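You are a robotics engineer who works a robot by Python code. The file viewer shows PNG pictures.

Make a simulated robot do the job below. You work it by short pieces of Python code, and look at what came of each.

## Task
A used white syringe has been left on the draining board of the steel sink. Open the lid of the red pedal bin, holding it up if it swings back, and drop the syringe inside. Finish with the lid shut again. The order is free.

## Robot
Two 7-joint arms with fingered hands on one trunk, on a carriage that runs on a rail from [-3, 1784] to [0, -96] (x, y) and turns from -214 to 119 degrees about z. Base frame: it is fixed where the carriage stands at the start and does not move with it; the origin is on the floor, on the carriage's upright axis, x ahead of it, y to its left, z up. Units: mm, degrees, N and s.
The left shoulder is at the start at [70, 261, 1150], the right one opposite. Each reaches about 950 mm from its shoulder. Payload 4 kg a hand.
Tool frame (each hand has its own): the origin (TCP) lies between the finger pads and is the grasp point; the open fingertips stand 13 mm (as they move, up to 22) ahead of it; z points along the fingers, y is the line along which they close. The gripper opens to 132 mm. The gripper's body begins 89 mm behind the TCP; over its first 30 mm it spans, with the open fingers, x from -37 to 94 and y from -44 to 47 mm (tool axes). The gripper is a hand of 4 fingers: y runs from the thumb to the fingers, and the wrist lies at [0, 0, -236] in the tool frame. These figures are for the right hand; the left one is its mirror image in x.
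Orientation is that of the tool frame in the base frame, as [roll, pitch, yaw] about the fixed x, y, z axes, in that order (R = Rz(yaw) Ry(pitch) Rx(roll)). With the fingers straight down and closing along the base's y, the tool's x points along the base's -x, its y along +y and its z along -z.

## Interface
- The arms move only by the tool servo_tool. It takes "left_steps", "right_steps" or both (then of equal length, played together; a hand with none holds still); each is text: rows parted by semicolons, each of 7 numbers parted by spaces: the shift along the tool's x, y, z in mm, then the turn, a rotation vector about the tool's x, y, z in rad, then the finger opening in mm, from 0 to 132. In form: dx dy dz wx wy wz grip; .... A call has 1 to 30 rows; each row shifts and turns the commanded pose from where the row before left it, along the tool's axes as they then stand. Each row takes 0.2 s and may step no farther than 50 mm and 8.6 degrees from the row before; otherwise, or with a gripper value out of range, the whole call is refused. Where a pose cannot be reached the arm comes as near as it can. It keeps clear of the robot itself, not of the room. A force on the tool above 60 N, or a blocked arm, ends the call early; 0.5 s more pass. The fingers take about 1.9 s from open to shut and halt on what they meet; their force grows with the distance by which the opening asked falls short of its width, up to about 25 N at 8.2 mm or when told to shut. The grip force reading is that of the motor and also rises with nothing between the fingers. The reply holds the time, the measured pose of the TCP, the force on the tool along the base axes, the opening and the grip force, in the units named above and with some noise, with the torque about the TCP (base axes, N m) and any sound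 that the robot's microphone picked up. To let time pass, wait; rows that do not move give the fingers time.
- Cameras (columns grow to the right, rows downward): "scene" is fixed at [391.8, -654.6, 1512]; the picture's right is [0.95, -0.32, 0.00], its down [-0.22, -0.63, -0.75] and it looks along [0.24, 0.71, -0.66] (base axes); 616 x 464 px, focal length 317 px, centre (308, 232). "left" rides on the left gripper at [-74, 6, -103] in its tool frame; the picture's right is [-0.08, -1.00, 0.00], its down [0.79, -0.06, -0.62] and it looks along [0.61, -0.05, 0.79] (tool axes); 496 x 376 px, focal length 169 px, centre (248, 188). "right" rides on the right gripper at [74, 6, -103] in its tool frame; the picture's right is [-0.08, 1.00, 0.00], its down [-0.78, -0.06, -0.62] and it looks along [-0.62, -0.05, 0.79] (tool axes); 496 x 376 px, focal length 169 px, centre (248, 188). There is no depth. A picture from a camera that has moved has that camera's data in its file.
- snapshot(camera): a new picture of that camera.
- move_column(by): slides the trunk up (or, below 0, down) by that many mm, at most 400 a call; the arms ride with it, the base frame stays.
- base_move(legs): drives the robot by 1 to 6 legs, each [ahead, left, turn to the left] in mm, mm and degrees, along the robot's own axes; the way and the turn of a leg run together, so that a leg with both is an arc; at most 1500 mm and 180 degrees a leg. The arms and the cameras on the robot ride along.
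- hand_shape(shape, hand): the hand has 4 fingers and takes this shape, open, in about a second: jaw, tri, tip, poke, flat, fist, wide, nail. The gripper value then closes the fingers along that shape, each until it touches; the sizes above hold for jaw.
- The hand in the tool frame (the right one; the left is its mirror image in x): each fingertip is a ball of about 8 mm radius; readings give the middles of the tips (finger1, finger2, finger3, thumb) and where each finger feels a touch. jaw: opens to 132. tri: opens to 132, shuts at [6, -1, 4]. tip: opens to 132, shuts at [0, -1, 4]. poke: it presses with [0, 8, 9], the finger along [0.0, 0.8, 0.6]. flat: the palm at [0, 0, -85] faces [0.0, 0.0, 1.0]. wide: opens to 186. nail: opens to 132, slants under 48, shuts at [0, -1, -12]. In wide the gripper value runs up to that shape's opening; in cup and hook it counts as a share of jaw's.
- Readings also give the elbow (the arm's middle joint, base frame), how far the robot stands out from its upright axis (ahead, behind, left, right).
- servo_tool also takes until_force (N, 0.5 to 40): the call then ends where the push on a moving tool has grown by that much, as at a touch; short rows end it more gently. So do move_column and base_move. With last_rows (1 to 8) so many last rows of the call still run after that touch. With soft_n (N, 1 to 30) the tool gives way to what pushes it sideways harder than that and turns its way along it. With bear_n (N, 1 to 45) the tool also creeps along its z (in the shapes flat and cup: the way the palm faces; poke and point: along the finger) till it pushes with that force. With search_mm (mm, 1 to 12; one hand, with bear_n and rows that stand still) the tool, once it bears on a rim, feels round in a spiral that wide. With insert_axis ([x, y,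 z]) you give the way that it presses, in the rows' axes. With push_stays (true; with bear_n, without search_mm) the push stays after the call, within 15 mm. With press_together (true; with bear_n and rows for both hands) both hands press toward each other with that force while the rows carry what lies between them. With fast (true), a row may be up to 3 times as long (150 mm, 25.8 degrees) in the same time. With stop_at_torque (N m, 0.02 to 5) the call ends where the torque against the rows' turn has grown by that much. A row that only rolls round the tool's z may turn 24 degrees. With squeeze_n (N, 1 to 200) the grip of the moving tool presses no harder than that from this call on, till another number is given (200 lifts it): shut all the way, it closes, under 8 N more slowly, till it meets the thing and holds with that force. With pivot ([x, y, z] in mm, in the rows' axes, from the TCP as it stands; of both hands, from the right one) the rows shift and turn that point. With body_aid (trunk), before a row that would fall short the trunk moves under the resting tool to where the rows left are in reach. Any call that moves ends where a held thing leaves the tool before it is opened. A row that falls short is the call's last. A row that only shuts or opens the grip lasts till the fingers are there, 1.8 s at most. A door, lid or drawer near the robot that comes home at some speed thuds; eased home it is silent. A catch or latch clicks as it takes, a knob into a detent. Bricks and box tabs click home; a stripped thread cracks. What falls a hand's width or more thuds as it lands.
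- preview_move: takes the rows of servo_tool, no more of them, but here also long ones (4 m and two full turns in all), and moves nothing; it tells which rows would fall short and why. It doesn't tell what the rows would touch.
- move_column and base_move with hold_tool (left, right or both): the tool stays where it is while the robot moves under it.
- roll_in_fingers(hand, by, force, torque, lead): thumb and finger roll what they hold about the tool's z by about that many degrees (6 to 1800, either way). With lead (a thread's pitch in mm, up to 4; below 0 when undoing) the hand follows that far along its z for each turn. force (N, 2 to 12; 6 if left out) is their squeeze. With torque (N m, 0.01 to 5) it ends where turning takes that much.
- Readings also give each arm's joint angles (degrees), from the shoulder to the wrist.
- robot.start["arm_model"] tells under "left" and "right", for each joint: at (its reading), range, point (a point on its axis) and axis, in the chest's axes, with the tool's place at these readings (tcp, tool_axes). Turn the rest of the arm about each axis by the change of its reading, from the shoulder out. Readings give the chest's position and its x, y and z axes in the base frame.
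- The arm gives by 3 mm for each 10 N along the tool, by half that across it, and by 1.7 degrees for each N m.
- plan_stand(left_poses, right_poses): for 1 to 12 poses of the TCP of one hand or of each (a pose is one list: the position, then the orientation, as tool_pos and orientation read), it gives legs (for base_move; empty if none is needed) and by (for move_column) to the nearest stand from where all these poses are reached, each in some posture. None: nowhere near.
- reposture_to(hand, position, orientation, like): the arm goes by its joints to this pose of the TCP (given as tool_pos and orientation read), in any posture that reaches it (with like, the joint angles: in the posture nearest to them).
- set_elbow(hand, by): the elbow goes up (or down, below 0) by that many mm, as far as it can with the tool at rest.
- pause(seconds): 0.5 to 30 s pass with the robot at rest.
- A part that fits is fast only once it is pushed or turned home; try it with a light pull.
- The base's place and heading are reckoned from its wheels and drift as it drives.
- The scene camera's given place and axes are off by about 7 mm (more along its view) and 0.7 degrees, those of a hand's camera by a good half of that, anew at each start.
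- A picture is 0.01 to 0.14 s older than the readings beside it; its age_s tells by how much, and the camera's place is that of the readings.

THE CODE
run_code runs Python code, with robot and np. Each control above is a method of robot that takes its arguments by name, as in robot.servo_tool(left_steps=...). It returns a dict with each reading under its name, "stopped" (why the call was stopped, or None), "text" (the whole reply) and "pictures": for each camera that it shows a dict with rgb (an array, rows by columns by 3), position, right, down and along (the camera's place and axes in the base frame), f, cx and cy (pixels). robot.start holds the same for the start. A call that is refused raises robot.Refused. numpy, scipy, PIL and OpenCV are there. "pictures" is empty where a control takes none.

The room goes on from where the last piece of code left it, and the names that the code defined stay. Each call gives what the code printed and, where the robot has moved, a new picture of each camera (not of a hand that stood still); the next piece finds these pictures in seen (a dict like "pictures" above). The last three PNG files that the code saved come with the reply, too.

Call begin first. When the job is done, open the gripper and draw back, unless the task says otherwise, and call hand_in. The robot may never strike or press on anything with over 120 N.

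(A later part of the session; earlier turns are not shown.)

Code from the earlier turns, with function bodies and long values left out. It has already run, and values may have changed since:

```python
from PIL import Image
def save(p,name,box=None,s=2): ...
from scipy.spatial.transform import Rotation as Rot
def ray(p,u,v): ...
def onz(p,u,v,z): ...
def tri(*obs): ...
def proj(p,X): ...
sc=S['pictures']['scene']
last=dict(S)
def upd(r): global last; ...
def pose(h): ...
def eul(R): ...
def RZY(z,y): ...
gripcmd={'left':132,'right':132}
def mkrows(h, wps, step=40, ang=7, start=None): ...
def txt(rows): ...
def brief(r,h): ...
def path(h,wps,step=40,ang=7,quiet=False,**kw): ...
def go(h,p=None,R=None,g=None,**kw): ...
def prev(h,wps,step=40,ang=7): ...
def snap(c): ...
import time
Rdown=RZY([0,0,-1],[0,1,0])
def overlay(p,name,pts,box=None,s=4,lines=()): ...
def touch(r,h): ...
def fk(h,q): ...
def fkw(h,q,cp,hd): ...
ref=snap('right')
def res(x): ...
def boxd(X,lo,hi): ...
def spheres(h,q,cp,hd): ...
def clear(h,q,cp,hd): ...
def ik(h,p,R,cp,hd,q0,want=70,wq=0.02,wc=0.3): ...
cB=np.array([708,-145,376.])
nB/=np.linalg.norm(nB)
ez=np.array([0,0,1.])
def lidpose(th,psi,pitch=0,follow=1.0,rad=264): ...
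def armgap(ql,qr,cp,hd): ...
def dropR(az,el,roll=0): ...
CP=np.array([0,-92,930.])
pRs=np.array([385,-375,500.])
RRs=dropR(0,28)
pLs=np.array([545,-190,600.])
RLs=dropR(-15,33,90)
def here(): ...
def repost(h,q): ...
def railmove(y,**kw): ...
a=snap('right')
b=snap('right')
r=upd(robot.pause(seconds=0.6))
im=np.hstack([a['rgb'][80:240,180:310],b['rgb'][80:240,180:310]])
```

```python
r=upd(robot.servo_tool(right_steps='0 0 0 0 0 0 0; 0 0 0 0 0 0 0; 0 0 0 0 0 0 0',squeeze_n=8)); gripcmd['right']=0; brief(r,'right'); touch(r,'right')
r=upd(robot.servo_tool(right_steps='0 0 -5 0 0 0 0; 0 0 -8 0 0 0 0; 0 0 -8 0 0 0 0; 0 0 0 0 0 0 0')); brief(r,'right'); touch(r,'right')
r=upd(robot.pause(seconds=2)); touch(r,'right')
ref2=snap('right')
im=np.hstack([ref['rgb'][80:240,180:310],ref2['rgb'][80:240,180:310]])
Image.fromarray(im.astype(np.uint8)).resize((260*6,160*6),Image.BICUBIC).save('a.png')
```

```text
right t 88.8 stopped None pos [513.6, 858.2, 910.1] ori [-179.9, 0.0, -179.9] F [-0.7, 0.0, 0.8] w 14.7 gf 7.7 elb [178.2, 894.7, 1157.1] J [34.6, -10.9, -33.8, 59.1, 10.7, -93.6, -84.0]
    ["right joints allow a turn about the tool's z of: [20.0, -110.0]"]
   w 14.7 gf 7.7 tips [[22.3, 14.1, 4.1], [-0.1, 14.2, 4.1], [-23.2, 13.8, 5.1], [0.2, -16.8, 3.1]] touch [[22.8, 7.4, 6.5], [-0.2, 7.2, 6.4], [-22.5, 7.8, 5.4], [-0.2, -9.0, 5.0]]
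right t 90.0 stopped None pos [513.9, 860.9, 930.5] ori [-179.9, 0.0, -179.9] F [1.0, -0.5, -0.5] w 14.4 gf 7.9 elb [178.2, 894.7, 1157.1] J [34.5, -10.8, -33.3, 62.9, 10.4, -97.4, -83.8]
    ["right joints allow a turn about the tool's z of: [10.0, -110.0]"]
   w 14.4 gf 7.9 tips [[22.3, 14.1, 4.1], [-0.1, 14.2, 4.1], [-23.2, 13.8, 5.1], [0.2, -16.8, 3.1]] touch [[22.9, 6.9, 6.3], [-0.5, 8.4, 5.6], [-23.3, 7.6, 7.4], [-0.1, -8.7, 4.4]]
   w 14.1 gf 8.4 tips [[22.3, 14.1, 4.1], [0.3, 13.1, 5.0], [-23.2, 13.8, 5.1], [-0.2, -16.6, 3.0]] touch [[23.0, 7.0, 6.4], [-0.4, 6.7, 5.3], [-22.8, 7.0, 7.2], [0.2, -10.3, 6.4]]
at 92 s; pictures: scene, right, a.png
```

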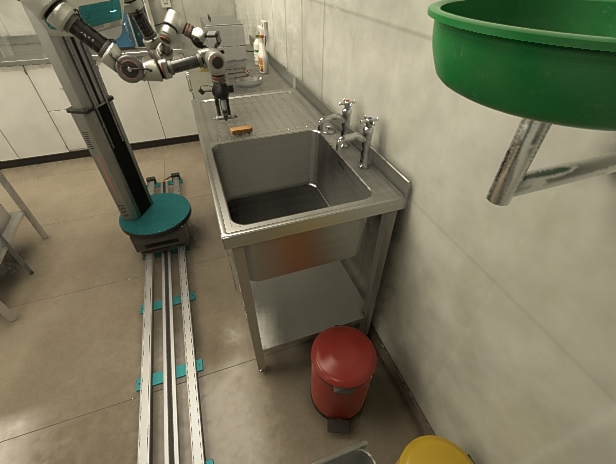

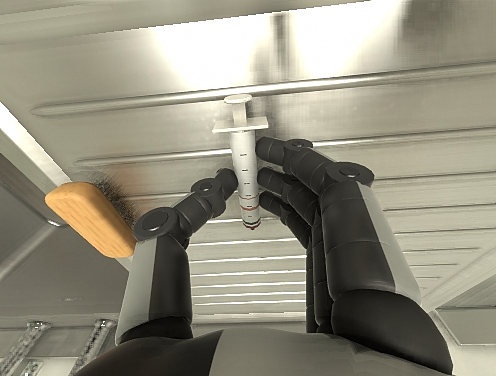

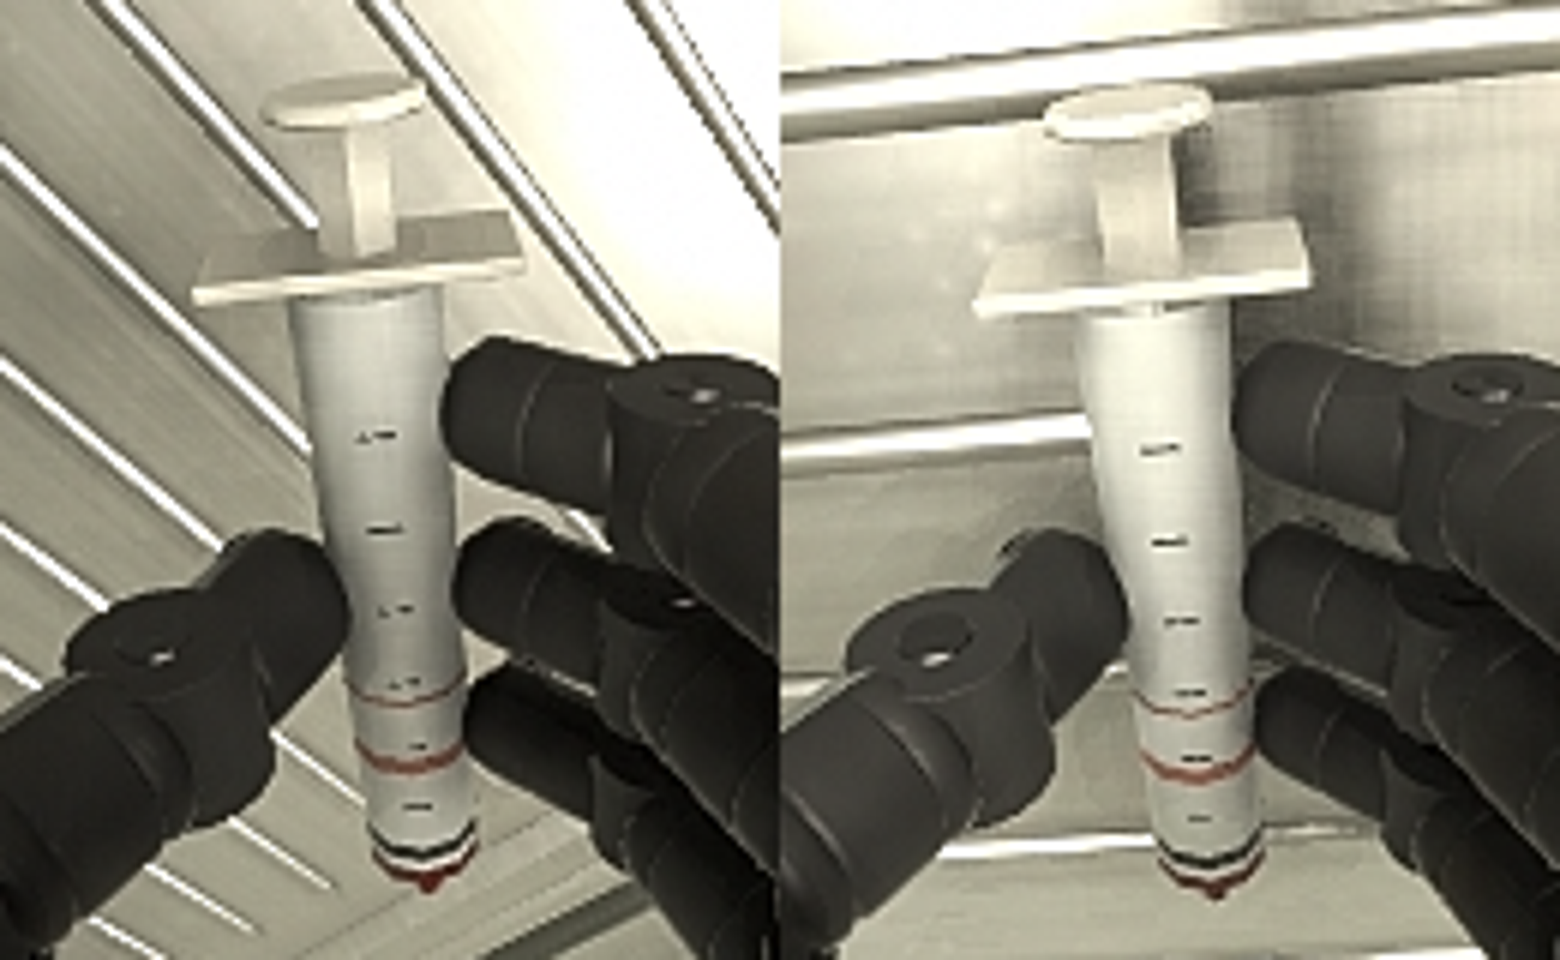

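```python
cp,hd=here(); off=cp-CP
r=path('right',[([500,880,1010],Rdown,None),([440,890,1015],dropR(0,60),None),(pRs+off,RRs,None)],step=30,ang=6); touch(r,'right')
r=go('left',pLs+off+[10,-10,-20],RLs)
r=upd(robot.set_elbow(hand='left',by=-70)); brief(r,'left')
cp,hd=here()
for h in ('left','right'):
    for c in (cp,np.array([0,-92,cp[2]]),CP):
        print(h,c,{k:int(v.min()) for k,v in clear(h,last[h+'_joint angles'],c,hd)[0].items() if v.min()<200})
```

```text
right t 95.5 stopped None pos [383.6, 905.4, 1008.3] ori [179.8, 62.1, 179.7] F [-0.8, 0.1, -0.3] w 14.0 gf 8.1 elb [-159.4, 945.6, 1079.3] J [-18.2, 6.8, -33.0, 120.3, -10.3, -39.5, -83.4]
    ["right joints allow a turn about the tool's z of: [40.0, -210.0]"]
   w 14.0 gf 8.1 tips [[22.3, 14.1, 4.1], [0.3, 13.1, 5.0], [-23.2, 13.8, 5.1], [0.1, -16.5, 3.6]] touch [[23.4, 6.8, 5.9], [0.0, 6.8, 6.7], [-22.7, 7.3, 7.7], [-0.9, -8.8, 6.0]]
left t 96.4 stopped None pos [551.6, 1081.7, 1092.0] ori [123.2, -0.3, 75.4] F [-0.4, -0.5, -0.4] w 0.0 gf 0.2 elb [256.3, 1412.1, 1073.1] J [4.1, 12.1, -45.0, 119.3, -36.9, -83.0, 56.2]
    ["left joints allow a turn about the tool's z of: [320.0, -70.0]"]
left t 97.3 stopped None pos [553.1, 1083.4, 1090.6] ori [123.3, -0.2, 75.2] F [1.1, 0.2, -0.2] w 0.0 gf 0.1 elb [223.0, 1393.4, 1068.2] J [0.8, 7.3, -40.3, 119.1, -38.9, -79.4, 50.6]
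    ['left hand out of reach, approached as far as the arm can: row 1']
left [  -1.2 1189.6 1439.2] {'sink': 152, 'chest': 52, 'column': 153}
left [   0.   -92.  1439.2] {'sink': 154, 'green': 102, 'chest': 52, 'column': 153}
left [  0. -92. 930.] {'sink': 62, 'chest': 52, 'column': 153}
right [  -1.2 1189.6 1439.2] {'sink': 120, 'chest': 51, 'column': 109}
right [   0.   -92.  1439.2] {'trough': 178, 'chest': 51, 'column': 109}
right [  0. -92. 930.] {'trough': 92, 'chest': 51, 'column': 109}
at 97 s; pictures: scene, right, left
```

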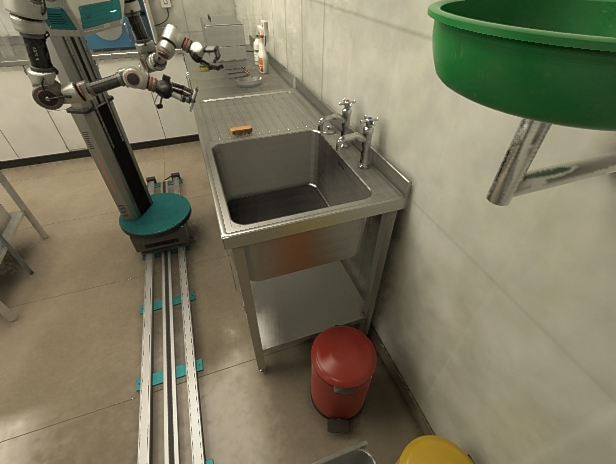

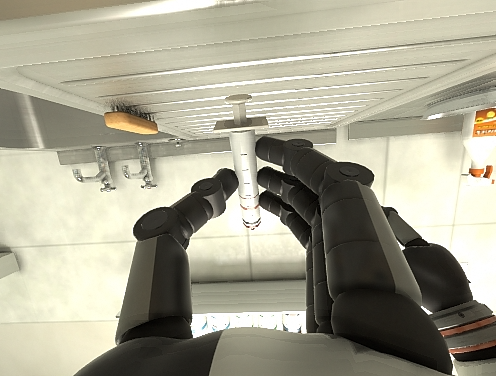

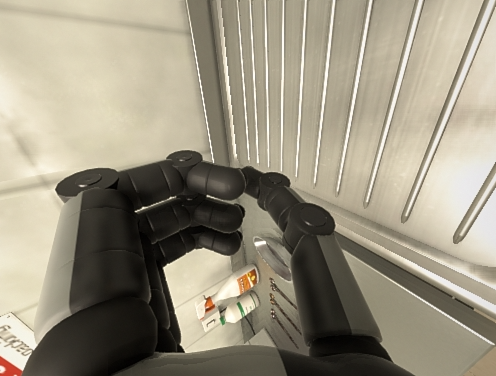

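```python
r=railmove(250); touch(r,'right'); brief(r,'left'); brief(r,'right')
rcB=snap('right'); lcB=snap('left')
save(rcB,'a.png',None,2.5); save(lcB,'b.png',None,2.5)
```

```text
base None [-2.7, 253.7, -29.4] [0.0, 255.5, 1439.5]
   w 13.8 gf 7.8 tips [[23.0, 14.1, 5.6], [0.3, 13.1, 5.0], [-23.2, 13.8, 5.1], [0.1, -16.5, 3.6]] touch [[23.1, 7.2, 7.0], [0.0, 6.5, 6.1], [-23.9, 6.9, 6.5], [-1.1, -9.5, 5.7]]
left t 102.6 stopped None pos [552.6, 139.0, 1090.4] ori [123.0, -0.2, 74.2] F [0.7, -0.4, 0.5] w 0.0 gf 0.0 elb [229.0, 461.8, 1069.7] J [0.7, 7.4, -40.3, 119.1, -39.0, -79.2, 50.8]
right t 102.6 stopped None pos [379.3, -34.0, 1008.1] ori [179.8, 62.2, 178.6] F [-0.6, 0.4, -0.4] w 13.8 gf 7.8 elb [-161.1, 14.4, 1079.6] J [-18.1, 6.8, -33.0, 120.4, -10.3, -39.6, -83.4]
at 103 s; pictures: scene, right, left, a.png, b.png
```

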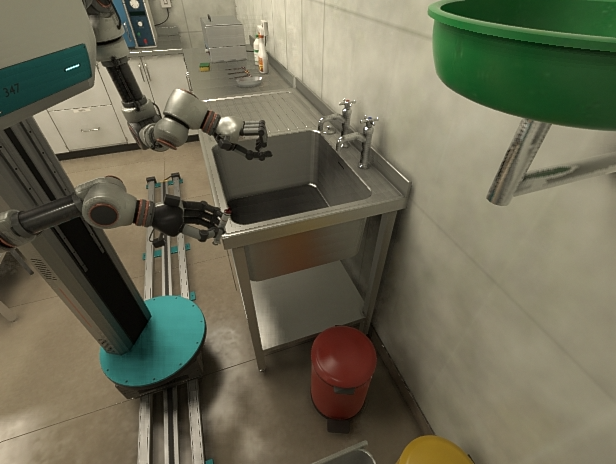

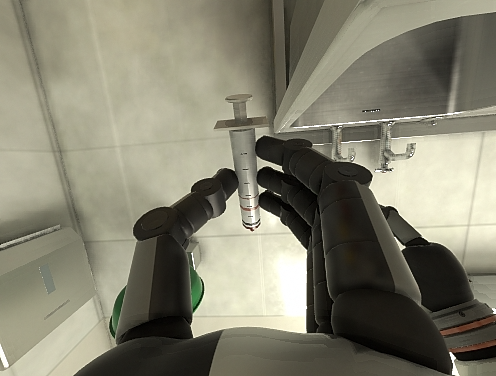

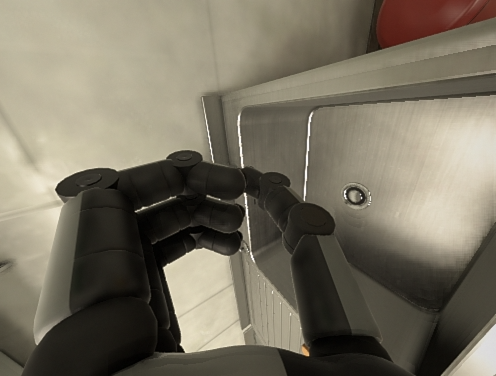

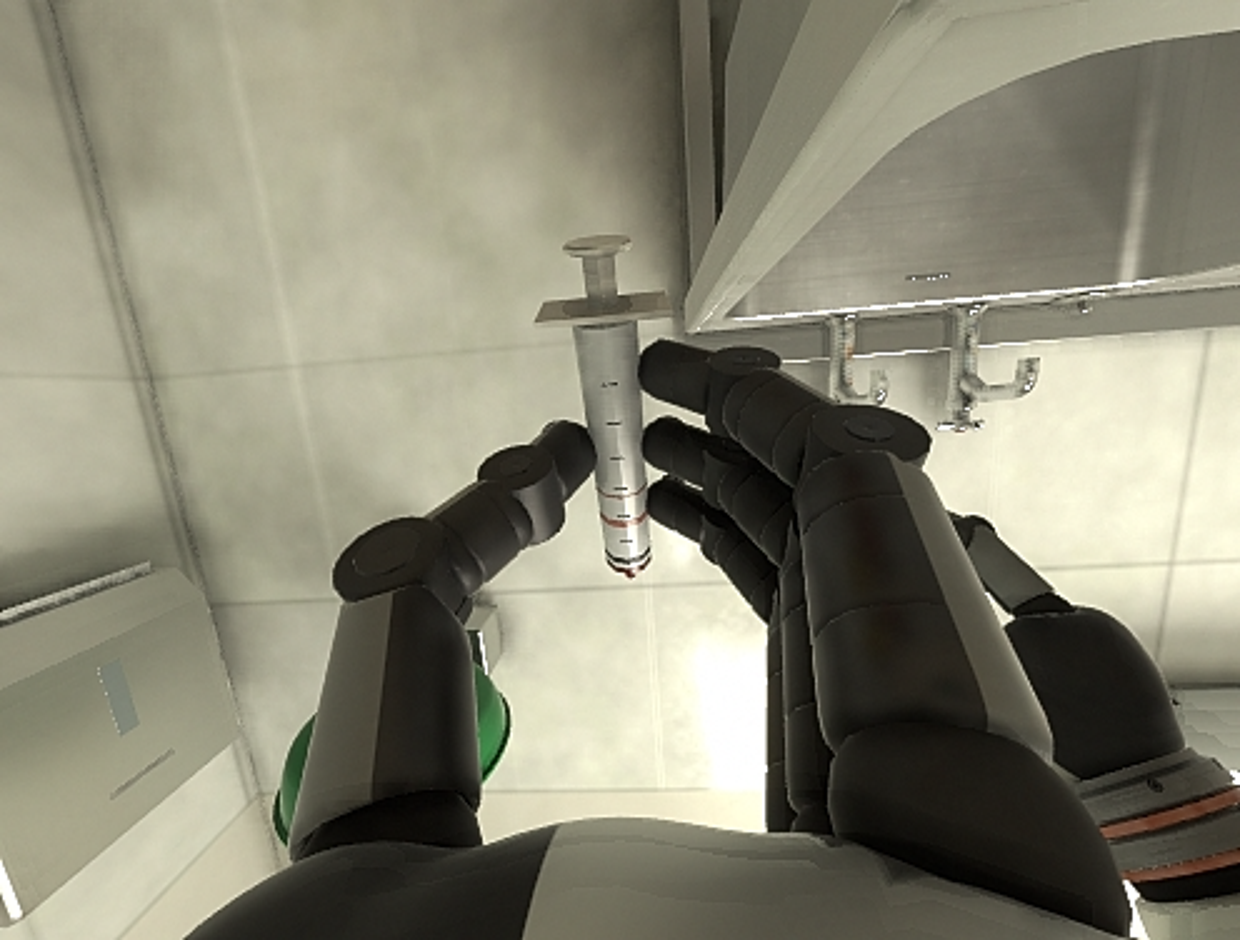

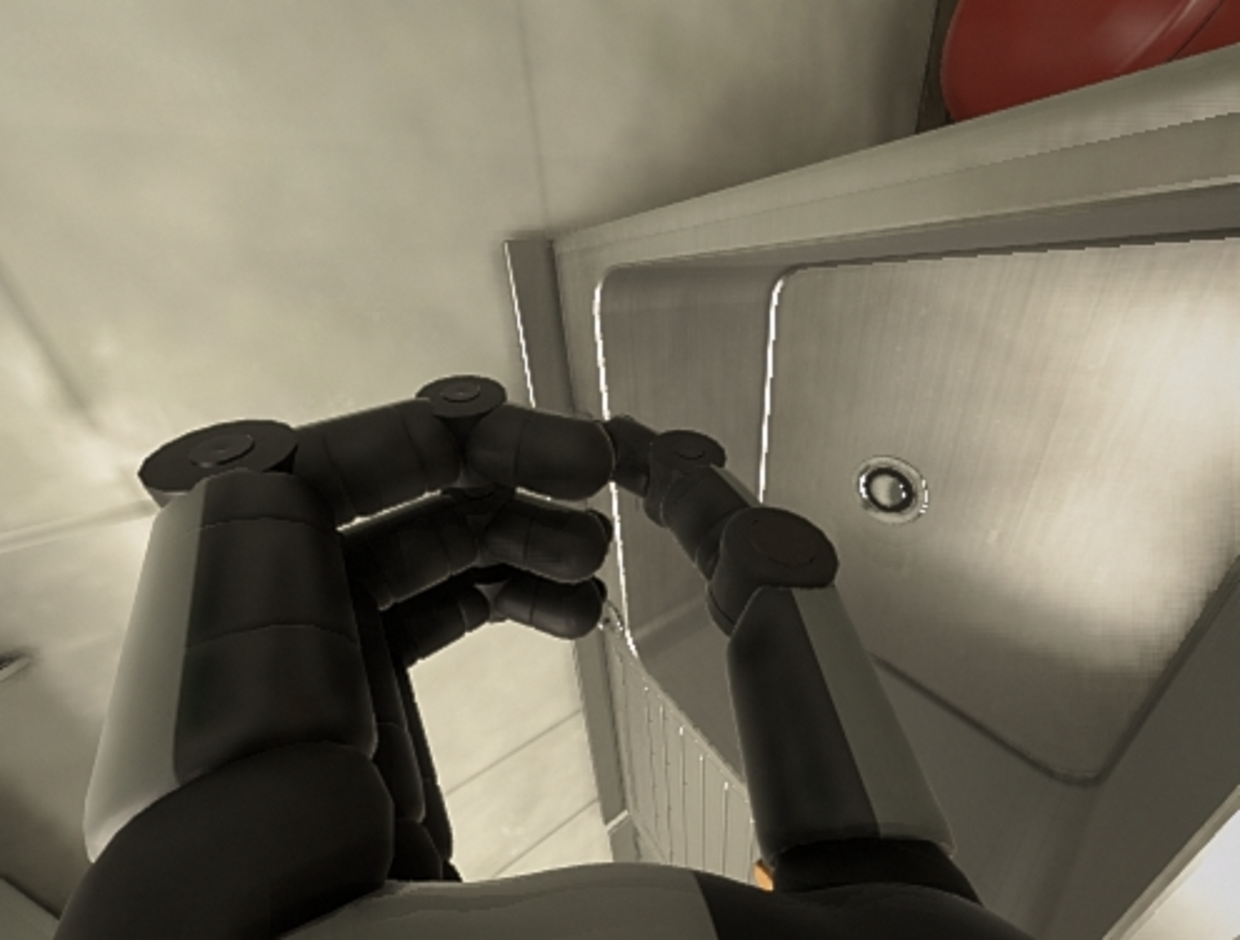

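```python
print('basin',tri((rcB,204,287),(sc,440,20)), tri((rcB,204,287),(sc,470,0)))
r=railmove(-88); touch(r,'right'); brief(r,'left'); brief(r,'right')
lcC=snap('left'); scC=snap('scene')
cp,hd=here()
for h in ('left','right'):
    for z in (1440,1300,1150,1000,930):
        print(h,z,{k:int(v.min()) for k,v in clear(h,last[h+'_joint angles'],np.r_[cp[:2],z],hd)[0].items() if v.min()<200})
edges=[[[372,52,900],[1000,52,900]],[[372,52,900],[372,600,900]],[[372,52,900],[372,52,0]]]
circ=[cB+[122*np.cos(a),122*np.sin(a),0] for a in np.linspace(0,2*np.pi,40)]
overlay(lcC,'a.png',[],None,3,lines=edges+[circ])
X=np.vstack([spheres(h,last[h+'_joint angles'],cp,hd)[0] for h in ('left','right')])
overlay(scC,'b.png',X,None,2.5,lines=edges+[circ])
```

```text
basin (array([ 742.9, -226.9, 1427.3]), [17.7, 17.7]) (array([ 772.5, -239.7, 1451. ]), [16.5, 16.5])
base None [-2.2, -90.6, -29.3] [1.4, -81.6, 1439.1]
   w 13.8 gf 8.0 tips [[23.0, 14.1, 5.6], [0.3, 13.1, 5.0], [-23.2, 13.8, 5.1], [0.1, -16.5, 3.6]] touch [[23.5, 7.8, 6.9], [0.0, 7.5, 5.6], [-24.3, 6.6, 6.3], [0.0, -9.3, 5.8]]
left t 105.0 stopped None pos [552.1, -202.8, 1090.0] ori [123.2, 0.1, 74.0] F [0.0, 0.5, -0.4] w 0.0 gf 0.1 elb [229.3, 123.1, 1069.2] J [0.7, 7.4, -40.3, 119.1, -39.0, -79.2, 50.8]
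right t 105.0 stopped None pos [378.8, -374.6, 1009.1] ori [-179.7, 62.1, 178.8] F [-0.6, -0.2, 0.0] w 13.8 gf 8.0 elb [-163.5, -322.2, 1078.7] J [-18.1, 6.8, -33.0, 120.4, -10.3, -39.6, -83.4]
left 1440 {'sink': 153, 'green': 102, 'chest': 53, 'column': 154}
left 1300 {'sink': 62, 'green': 196, 'chest': 53, 'column': 154}
left 1150 {'sink': 57, 'chest': 53, 'column': 154}
left 1000 {'sink': 57, 'chest': 53, 'column': 154}
left 930 {'sink': 57, 'chest': 53, 'column': 154}
right 1440 {'trough': 184, 'chest': 51, 'column': 109}
right 1300 {'trough': 115, 'chest': 51, 'column': 109}
right 1150 {'trough': 99, 'chest': 51, 'column': 109}
right 1000 {'trough': 99, 'chest': 51, 'column': 109}
right 930 {'trough': 100, 'chest': 51, 'column': 109}
at 105 s; pictures: scene, right, left, a.png, b.png
```

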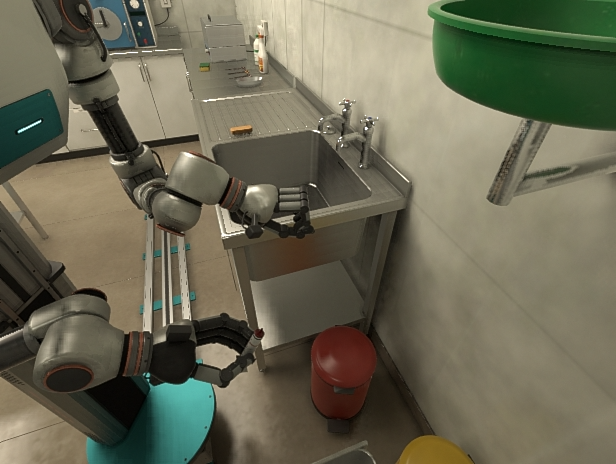

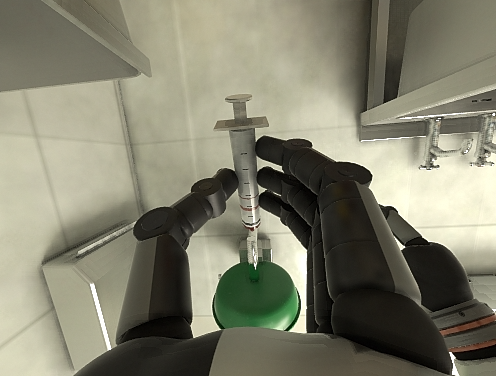

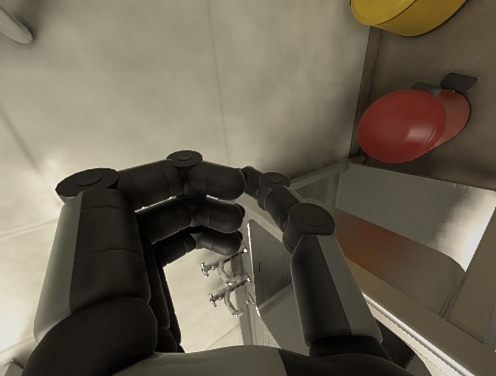

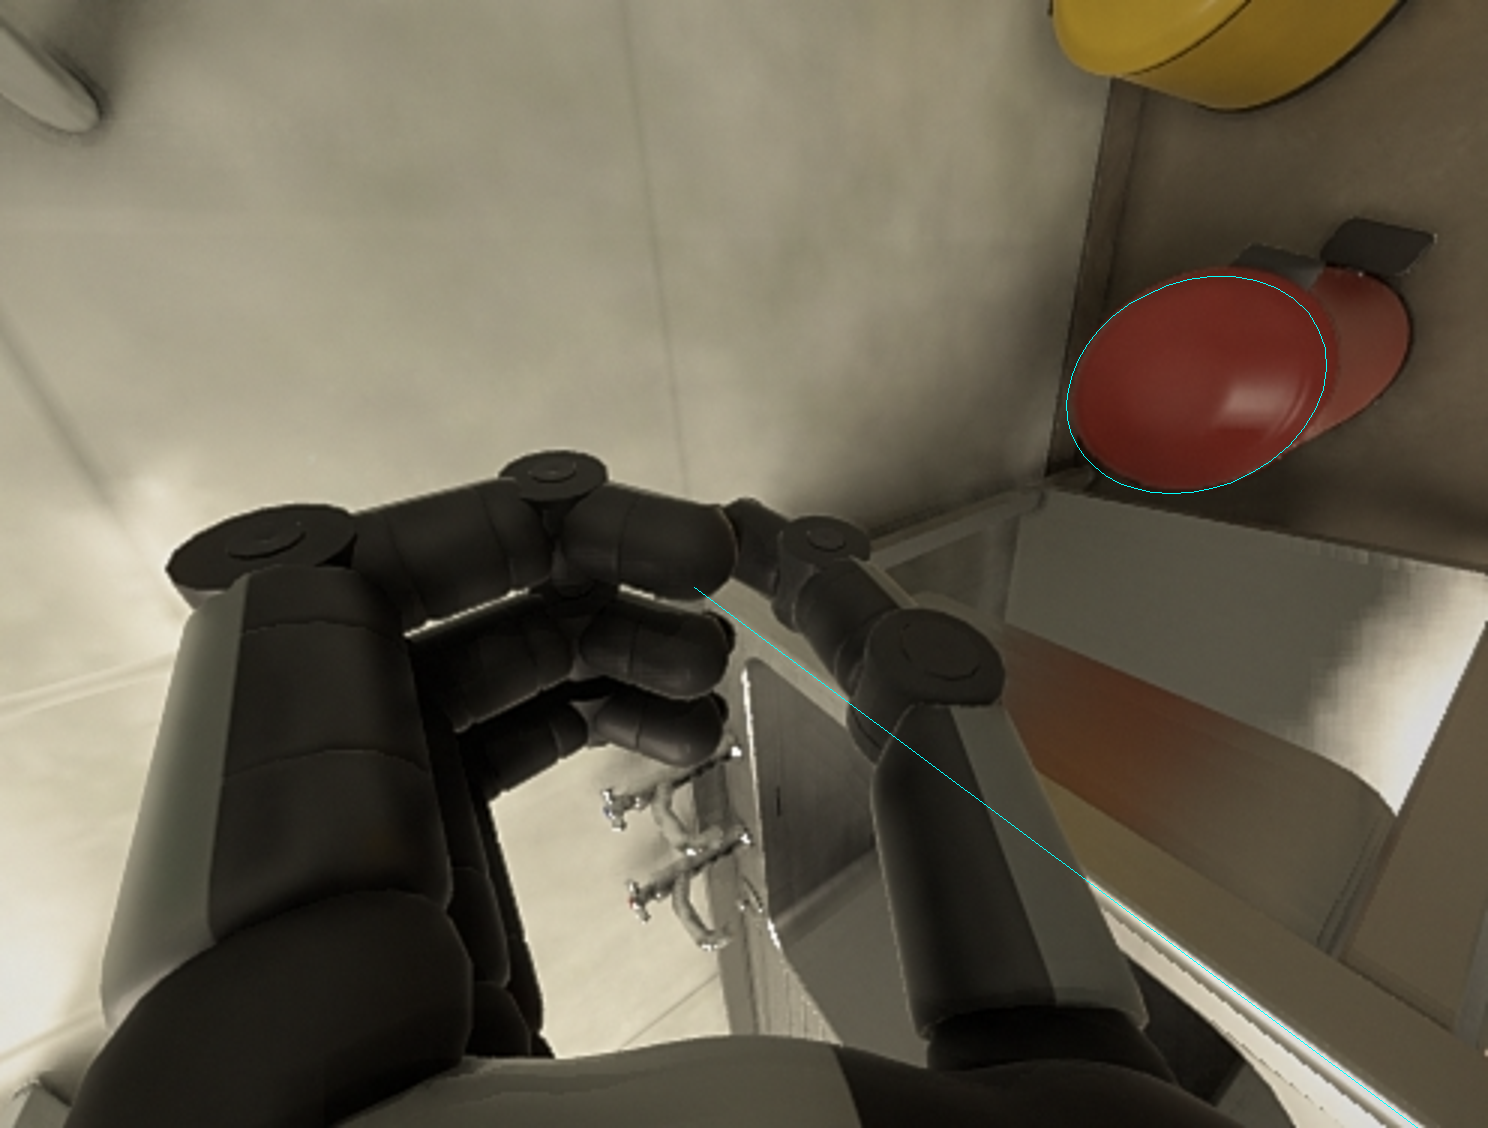

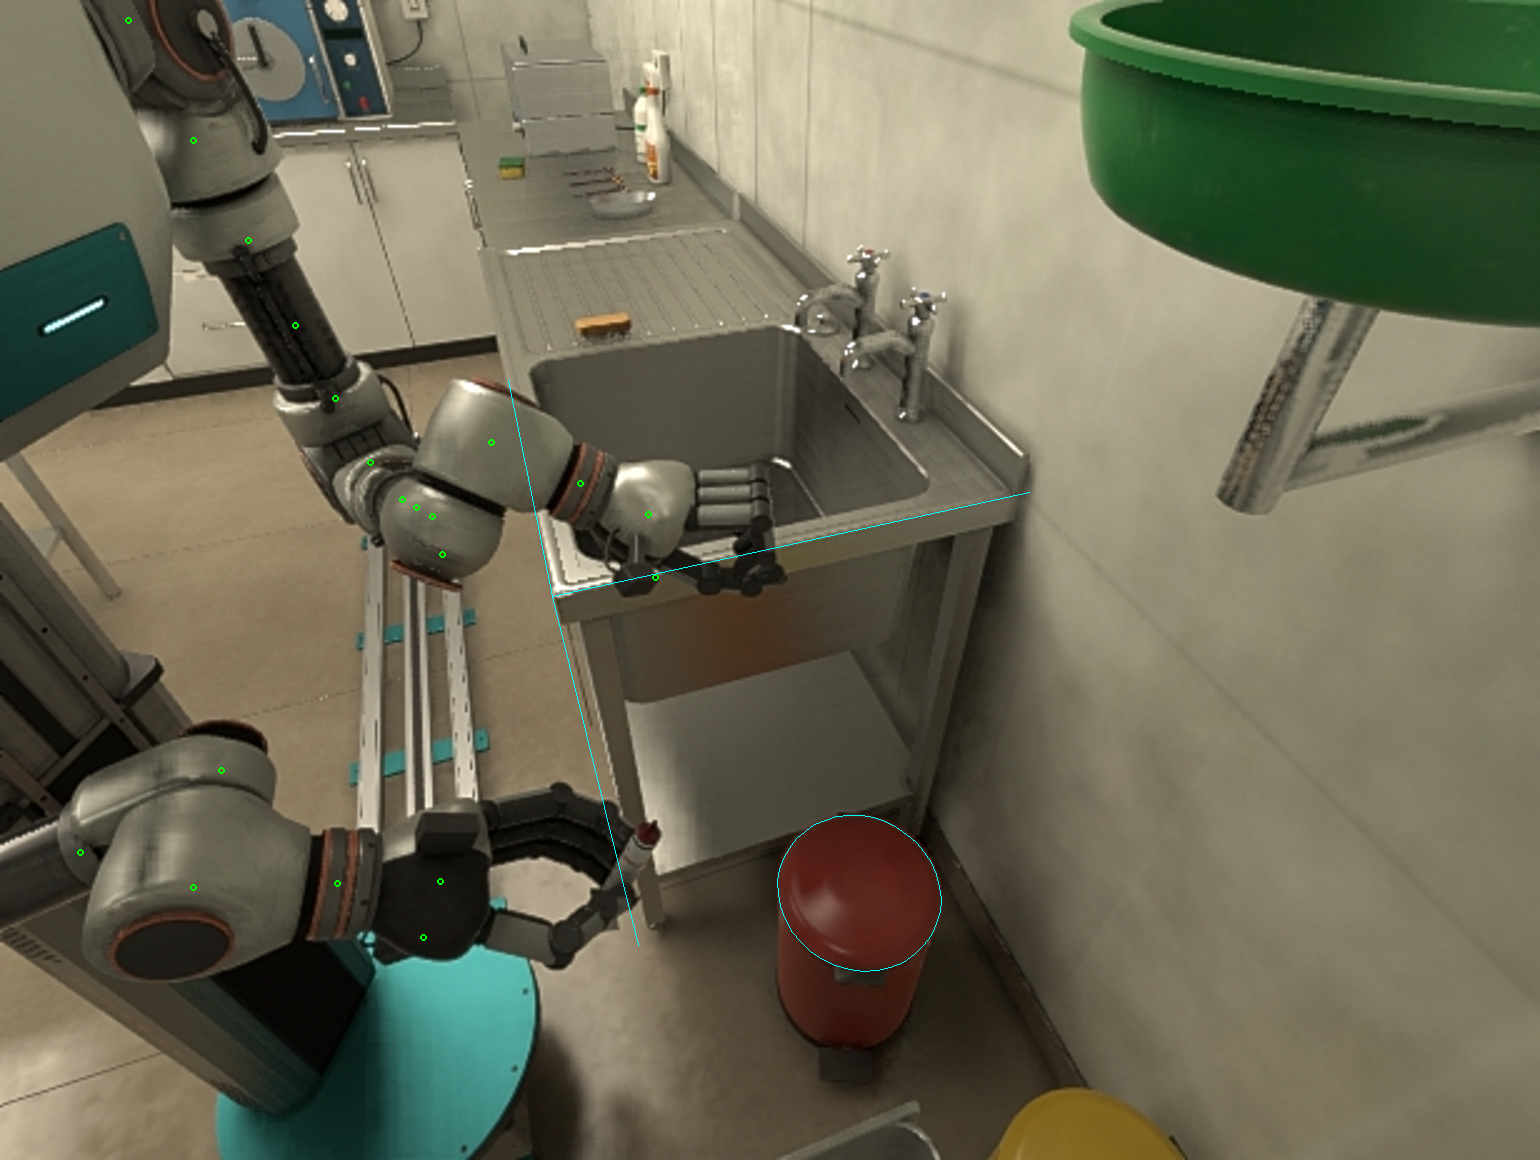

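```python
def chk(h,z=None):
    cp,hd=here()
    if z: cp[2]=z
    d={k:int(v.min()) for k,v in clear(h,last[h+'_joint angles'],cp,hd)[0].items() if v.min()<150}
    return d,'gap',int(armgap(last['left_joint angles'],last['right_joint angles'],cp,hd))
dz=np.array([0,0,here()[0][2]-930])
RL=dropR(-15,40,90)
r=go('left',lidpose(0,0)[0]+dz+[0,0,-10],RL,step=30); print(chk('left',930))
for th in (20,40,55,68):
    r=go('left',lidpose(th,0)[0]+dz,RL,step=25,quiet=True); print(th,r['stopped'],r['left_elbow'],r['left_joint angles'],chk('left',930),r['chest position'])
touch(r,'right')
```

```text
left t 107.2 stopped None pos [659.3, -272.7, 875.1] ori [129.5, -0.3, 75.2] F [0.1, -0.5, -0.8] w 0.0 gf 0.2 elb [288.2, 39.8, 1083.6] J [14.9, 1.8, -36.9, 65.3, -38.4, -49.6, 71.7]
    ["left joints allow a turn about the tool's z of: [310.0, -60.0]"]
({'sink': 19, 'chest': 30}, 'gap', 116)
20 None [295.7, 57.1, 1084.3] [14.3, 4.5, -34.8, 86.5, -28.0, -64.3, 56.4] ({'sink': 14, 'chest': 41}, 'gap', 96) [-0.5, -85.5, 1439.0]
40 None [316.8, 82.7, 1088.1] [15.0, 8.9, -31.0, 101.8, -20.5, -75.2, 47.4] ({'sink': -5, 'chest': 59}, 'gap', 150) [-0.3, -85.3, 1439.2]
55 None [335.7, 111.0, 1096.1] [15.7, 13.7, -26.9, 110.4, -14.0, -81.0, 42.5] ({'sink': -25, 'chest': 78}, 'gap', 209) [0.5, -84.9, 1440.5]
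68 None [351.7, 141.7, 1106.7] [15.4, 18.7, -21.0, 115.5, -6.8, -82.9, 38.1] ({'sink': -62, 'chest': 99}, 'gap', 269) [0.6, -84.4, 1440.5]
   w 13.8 gf 8.3 tips [[22.5, 13.0, 4.5], [0.3, 13.1, 5.0], [-22.6, 14.8, 5.5], [0.1, -16.5, 3.6]] touch [[22.7, 8.1, 6.5], [-0.2, 6.9, 5.4], [-22.6, 7.8, 7.8], [0.1, -8.7, 6.1]]
at 112 s; pictures: scene, left
```

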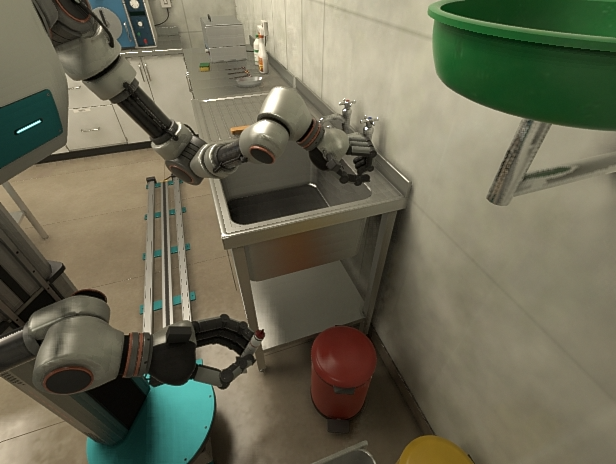

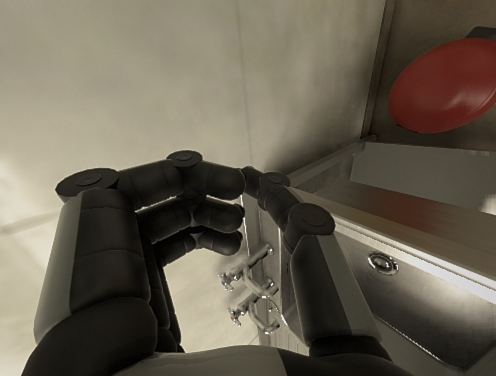

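```python
def jac(h,q):
    P,t,Rm=fk(h,q); J=np.zeros((6,7)); Je=np.zeros((3,7))
    for i in range(7):
        d=np.array(q,float); d[i]+=0.05; P2,t2,R2=fk(h,d)
        J[:3,i]=(t2-t)/0.05; J[3:,i]=Rot.from_matrix(R2@Rm.T).as_rotvec()*300/0.05; Je[:,i]=(P2[3]-P[3])/0.05
    return J,Je,t,Rm
def track(h,q,p,R,cp,hd,low=False,n=14):
    C=Rot.from_euler('z',hd,degrees=True).as_matrix(); pl=C.T@(p-cp); Rl=C.T@R.as_matrix(); q=np.array(q,float)
    for it in range(n+(40 if low else 0)):
        J,Je,t,Rm=jac(h,q); e=np.r_[pl-t,Rot.from_matrix(Rl@Rm.T).as_rotvec()*300]
        Jp=J.T@np.linalg.inv(J@J.T+1e-2*np.eye(6)); dq=Jp@e
        m=np.abs(dq).max()
        if m>6: dq*=6/m
        if low:
            nv=np.linalg.svd(J)[2][-1]; g=Je[2]@nv; dq=dq-nv*np.clip(g*12,-5,5)
        q=q+dq
        if np.abs(dq).max()<0.05: break
    return q,np.linalg.norm(e)
q=[14.9,1.8,-36.9,65.3,-38.4,-49.6,71.7]
for th in (20,40,55,68):
    q,e=track('left',q,lidpose(th,0)[0],RL,np.array([0,-85,930]),-29.3); print(th,np.round(q),round(e,1))
t0=time.time()
for hd in (-30,-40,-50):
  for cz in (840,930):
    cp=np.array([0,-90,cz])
    qr,er,cr,elr=ik('right',np.array([675,-195,440]),dropR(25,25),cp,hd,[40,0,-70,60,20,-30,-60],want=90)
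    print('--',hd,cz,'R',round(er),cr)
    for az,elv in ((10,20),(10,45),(30,20),(30,45),(45,30)):
        q=[14,0,-30,90,-30,-60,60]; o=[]
        for th in (0,62):
            q,e=track('left',q,lidpose(th,0)[0],dropR(az,elv,90),cp,hd,low=True); d=clear('left',q,cp,hd)[0]; o.append((round(e),int(d['sink'].min()),int(d['chest'].min()),int(q[1]),int(q[5])))
        print(az,elv,o,'gap',round(armgap(q,qr,cp,hd)))
print(time.time()-t0)
```

```text
20 [ 14.   4. -35.  86. -29. -64.  56.] 0.0
40 [ 15.   8. -31. 101. -21. -75.  47.] 0.0
55 [ 16.  13. -26. 110. -14. -81.  41.] 0.0
68 [ 16.  17. -21. 115.  -8. -83.  37.] 0.0
-- -30 840 R 0 {'trough': 76, 'chest': -1}
10 20 [(0, 67, -9, -8, -69), (0, 28, 15, -3, -78)] gap -11
10 45 [(0, 52, -5, -7, -80), (0, 7, 23, -2, -105)] gap 26
30 20 [(0, 68, -26, -15, -88), (0, 36, 0, -7, -92)] gap -39
30 45 [(0, 55, -14, -11, -91), (0, 21, 20, -5, -111)] gap 4
45 30 [(0, 61, 0, -15, -98), (0, 33, 9, -8, -108)] gap -28
-- -30 930 R 0 {'trough': 85, 'chest': -12}
10 20 [(0, 65, -17, -10, -64), (0, 46, 22, -1, -69)] gap -12
10 45 [(0, 51, -5, -7, -68), (0, 8, 22, -1, -93)] gap 88
30 20 [(14, 69, -12, -20, -79), (0, 39, 5, -8, -82)] gap -40
30 45 [(0, 53, -10, -11, -79), (0, 18, 14, -4, -102)] gap 70
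45 30 [(29, 67, -5, -20, -81), (0, 36, 1, -10, -96)] gap 17
-- -40 840 R 0 {'trough': 75, 'chest': -10}
10 20 [(0, 60, 15, -3, -71), (0, 30, 33, 0, -79)] gap -10
10 45 [(0, 50, 17, -2, -82), (0, 16, 43, 2, -108)] gap 22
30 20 [(0, 59, -5, -8, -90), (0, 39, 22, -1, -93)] gap -35
30 45 [(0, 53, 6, -5, -94), (0, 24, 39, 1, -114)] gap 1
45 30 [(0, 53, 1, -8, -101), (0, 37, 27, -2, -110)] gap -33
-- -40 930 R 25 {'trough': 91, 'chest': -24}
10 20 [(0, 61, 10, -4, -66), (0, 48, 35, 0, -69)] gap -13
10 45 [(0, 50, 18, -2, -71), (0, 14, 40, 2, -95)] gap 65
30 20 [(0, 55, -3, -8, -85), (0, 38, 26, -1, -87)] gap -38
30 45 [(0, 53, 7, -4, -83), (0, 24, 34, 0, -104)] gap 40
45 30 [(0, 51, 8, -9, -88), (0, 38, 22, -3, -98)] gap 15
-- -50 840 R 48 {'trough': 45, 'chest': -5}
10 20 [(0, 51, 31, 0, -72), (0, 41, 43, 1, -79)] gap 2
10 45 [(0, 48, 33, 0, -83), (0, 29, 63, 7, -110)] gap 45
30 20 [(0, 50, 18, -2, -91), (0, 43, 40, 1, -93)] gap -16
30 45 [(0, 46, 28, 0, -96), (0, 34, 59, 6, -116)] gap 28
45 30 [(0, 47, 19, -2, -103), (0, 38, 46, 3, -110)] gap -7
-- -50 930 R 75 {'trough': 70, 'chest': -24}
10 20 [(0, 51, 29, 0, -66), (0, 53, 38, 0, -68)] gap 3
10 45 [(0, 49, 34, 0, -72), (0, 29, 52, 3, -96)] gap 57
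30 20 [(0, 49, 15, -3, -85), (0, 47, 39, 1, -87)] gap -15
30 45 [(0, 46, 28, 0, -85), (0, 37, 52, 4, -105)] gap 35
45 30 [(0, 46, 22, -1, -95), (0, 41, 43, 2, -104)] gap 5
6.306748390197754
at 112 s; pictures: none, as the robot has not moved
```

```python
r=go('left',[640,-215,1060],dropR(15,32,90),step=30)
r=upd(robot.hand_shape(shape='jaw',hand='left')); gripcmd['left']=132
r=upd(robot.servo_tool(left_steps='0 0 0 0 0 0 56; 0 0 0 0 0 0 56')); gripcmd['left']=56; touch(r,'left')
r=upd(robot.set_elbow(hand='left',by=-100)); brief(r,'left'); print(chk('left',930))
def selfmotion(h,q,d):
    # move along the null space by d degrees of joint 3
    q=np.array(q,float); P,t0,R0=fk(h,q)
    for i in range(int(abs(d))):
        J,Je,t,Rm=jac(h,q); nv=np.linalg.svd(J)[2][-1]; nv=nv/nv[2]
        e=np.r_[t0-t,Rot.from_matrix(R0@Rm.T).as_rotvec()*300]
        q=q+nv*np.sign(d)+np.linalg.pinv(J)@e
    return q
cp,hd=here()
for d in (0,8,16,24):
    q=selfmotion('left',last['left_joint angles'],d); dd=clear('left',q,np.r_[cp[:2],930],hd)
    print(d,np.round(q),int(dd[0]['sink'].min()),int(dd[0]['chest'].min()),dd[3][3])
```

```text
left t 113.6 stopped None pos [639.0, -215.7, 1060.1] ori [121.8, 0.1, 105.2] F [-0.3, -0.2, 0.4] w 0.0 gf 0.0 elb [278.2, 3.4, 1091.4] J [16.4, -3.9, -35.4, 87.0, -50.6, -89.3, 75.0]
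    ["left joints allow a turn about the tool's z of: [330.0, -30.0]"]
   w 56.0 gf 0.1 tips [[-22.7, 36.5, 4.9], [0.2, 34.9, 5.3], [22.7, 35.8, 5.1], [-0.6, -38.1, 3.5]] touch None
left t 117.3 stopped None pos [637.6, -217.2, 1060.4] ori [122.0, 0.2, 105.1] F [0.0, -0.7, 0.2] w 56.0 gf 0.0 elb [279.1, 6.1, 1091.3] J [16.3, -3.8, -35.3, 87.1, -50.5, -89.3, 74.9]
    ['left hand out of reach, approached as far as the arm can: row 1']
({'sink': 39, 'chest': 8}, 'gap', 52)
0 [ 16.  -4. -35.  87. -50. -89.  75.] 39 8 [280.5   8.9 581.5]
8 [ 13. -10. -27.  86. -58. -83.  70.] 80 -13 [246.2 -15.5 582.1]
16 [ 11. -17. -19.  85. -65. -76.  66.] 102 -37 [214.2 -42.8 589.2]
24 [  9. -24. -11.  85. -72. -68.  63.] 108 -61 [186.1 -71.4 602.6]
at 117 s; pictures: scene, left
```

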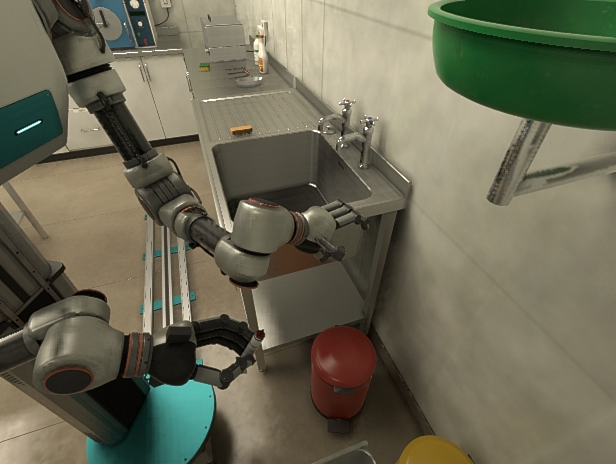

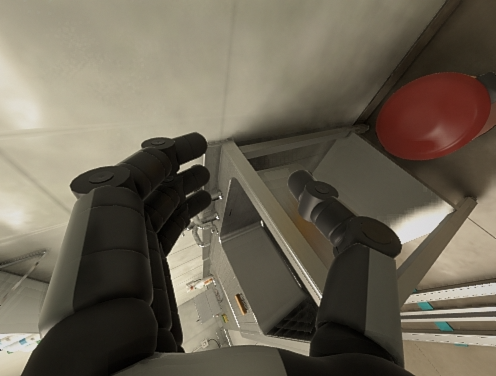

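```python
r=upd(robot.base_move(legs=[[0,0,-35.5-last['robot x, y, heading'][2]]])); print(r['stopped'],r['robot x, y, heading'],r['chest position']); brief(r,'right'); touch(r,'right'); brief(r,'left')
cp,hd=here(); CZ=900
RL=dropR(12,32,90); THUMB=np.array([0,-38.1,3.6])
def hookpose(th,rad=264,drop=11):
    ax=np.cross(nB,ez); H=cB-127*nB; Q=Rot.from_rotvec(ax*np.radians(th))
    return H+Q.apply(nB*rad-ez*drop)-RL.apply(THUMB)
cpl=np.r_[cp[:2],CZ]
qr,er,cr,elr=ik('right',np.array([678,-192,432]),dropR(22,22),cpl,hd,[40,0,-70,60,20,-30,-60],want=90); print(np.round(qr),er,cr,elr)
q,e=track('left',last['left_joint angles'],hookpose(25),RL,cpl,hd,low=True); 
for d in (0,8,14):
    q1=selfmotion('left',q,d); o=[]
    for th in (20,10,0,10,20,30,40,50,58,65):
        q1,e=track('left',q1,hookpose(th),RL,cpl,hd); dd=clear('left',q1,cpl,hd)[0]; o.append((th,int(dd['sink'].min()),int(dd['chest'].min()),int(q1[1])))
    print(d,o,np.round(q1),'gap',armgap(q1,qr,cpl,hd))
```

```text
None [-0.9, -87.0, -35.8] [-1.5, -86.3, 1438.8]
right t 118.7 stopped None pos [345.5, -417.0, 1009.1] ori [179.8, 62.1, 172.2] F [-0.4, -0.4, 0.8] w 13.8 gf 8.2 elb [-185.8, -306.7, 1076.4] J [-18.1, 6.8, -33.0, 120.4, -10.3, -39.6, -83.4]
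   w 13.8 gf 8.2 tips [[22.5, 13.0, 4.5], [0.3, 13.1, 5.0], [-22.6, 14.8, 5.5], [0.1, -16.5, 3.6]] touch [[23.0, 7.2, 6.2], [0.4, 7.1, 6.5], [-23.2, 7.1, 7.0], [-0.5, -9.4, 5.9]]
left t 118.7 stopped None pos [621.0, -284.3, 1061.5] ori [122.0, 0.2, 99.0] F [-0.1, 0.2, -0.2] w 56.0 gf 0.0 elb [288.7, -27.9, 1092.0] J [16.4, -3.8, -35.3, 87.0, -50.5, -89.2, 74.9]
[ 36. -18. -74.  39.  -6.  -3. -51.] 6.0476965220764605 {'trough': 108, 'chest': -33} [ 157.6 -345.6  626.6]
0 [(20, 51, 7, -4), (10, 52, 6, -5), (0, 51, 6, -4), (10, 53, 6, -5), (20, 51, 7, -4), (30, 47, 10, -4), (40, 39, 15, -3), (50, 26, 22, -1), (58, 12, 30, 0), (65, 0, 39, 2)] [ 20.   2. -14. 107. -42. -91.  47.] gap 80.09294003787576
8 [(20, 77, -13, -11), (10, 76, -12, -10), (0, 72, -9, -9), (10, 76, -12, -10), (20, 77, -14, -11), (30, 76, -13, -11), (40, 72, -10, -10), (50, 65, -4, -9), (58, 55, 1, -7), (65, 44, 9, -5)] [ 20.  -6.  -7. 106. -47. -85.  41.] gap 64.44494520289396
14 [(20, 81, -29, -15), (10, 80, -26, -14), (0, 78, -20, -13), (10, 80, -26, -14), (20, 81, -30, -15), (30, 81, -31, -16), (40, 80, -30, -16), (50, 78, -25, -15), (58, 75, -19, -13), (65, 68, -13, -12)] [ 20. -12.  -1. 106. -51. -80.  36.] gap 59.46958177963256
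at 119 s; pictures: scene, right, left
```

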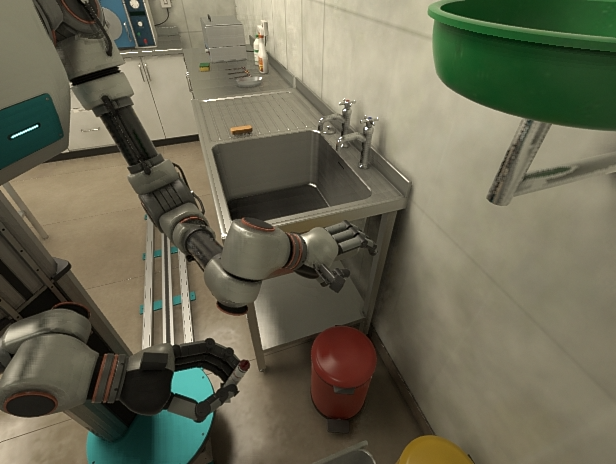

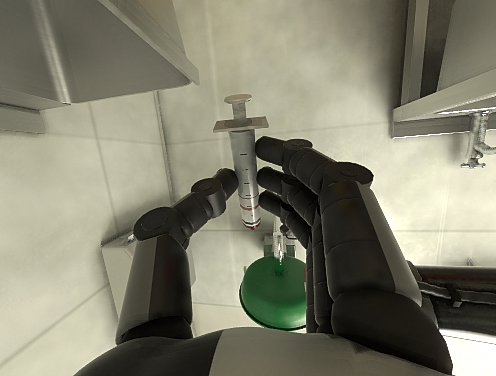

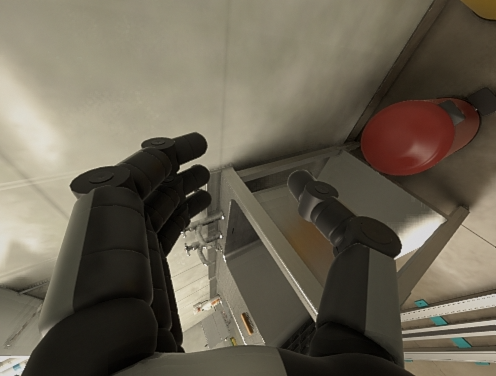

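```python
dz=np.array([0,0,here()[0][2]-CZ])
r=go('left',hookpose(25)+dz,RL,step=30)
cp,hd=here()
q,e=track('left',last['left_joint angles'],hookpose(25)+dz,RL,cp,hd,low=True); qd=selfmotion('left',q,11); print(np.round(qd))
try:
    r=upd(robot.reposture_to(hand='left',position=[float(x) for x in hookpose(25)+dz],orientation=eul(RL),like=[float(x) for x in qd])); brief(r,'left'); print(chk('left',CZ))
except robot.Refused as e: print('refused',e)
```

```text
left t 119.8 stopped None pos [682.1, -251.6, 1048.7] ori [121.9, 0.0, 101.8] F [0.1, 0.1, 1.1] w 56.0 gf 0.0 elb [320.5, -13.7, 1096.6] J [19.0, -0.4, -30.0, 83.1, -47.1, -85.1, 75.4]
    ["left joints allow a turn about the tool's z of: [330.0, -60.0]"]
[ 15. -14. -13.  81. -61. -73.  67.]
refused it found no way there; nothing moved
at 120 s; pictures: scene, left
```

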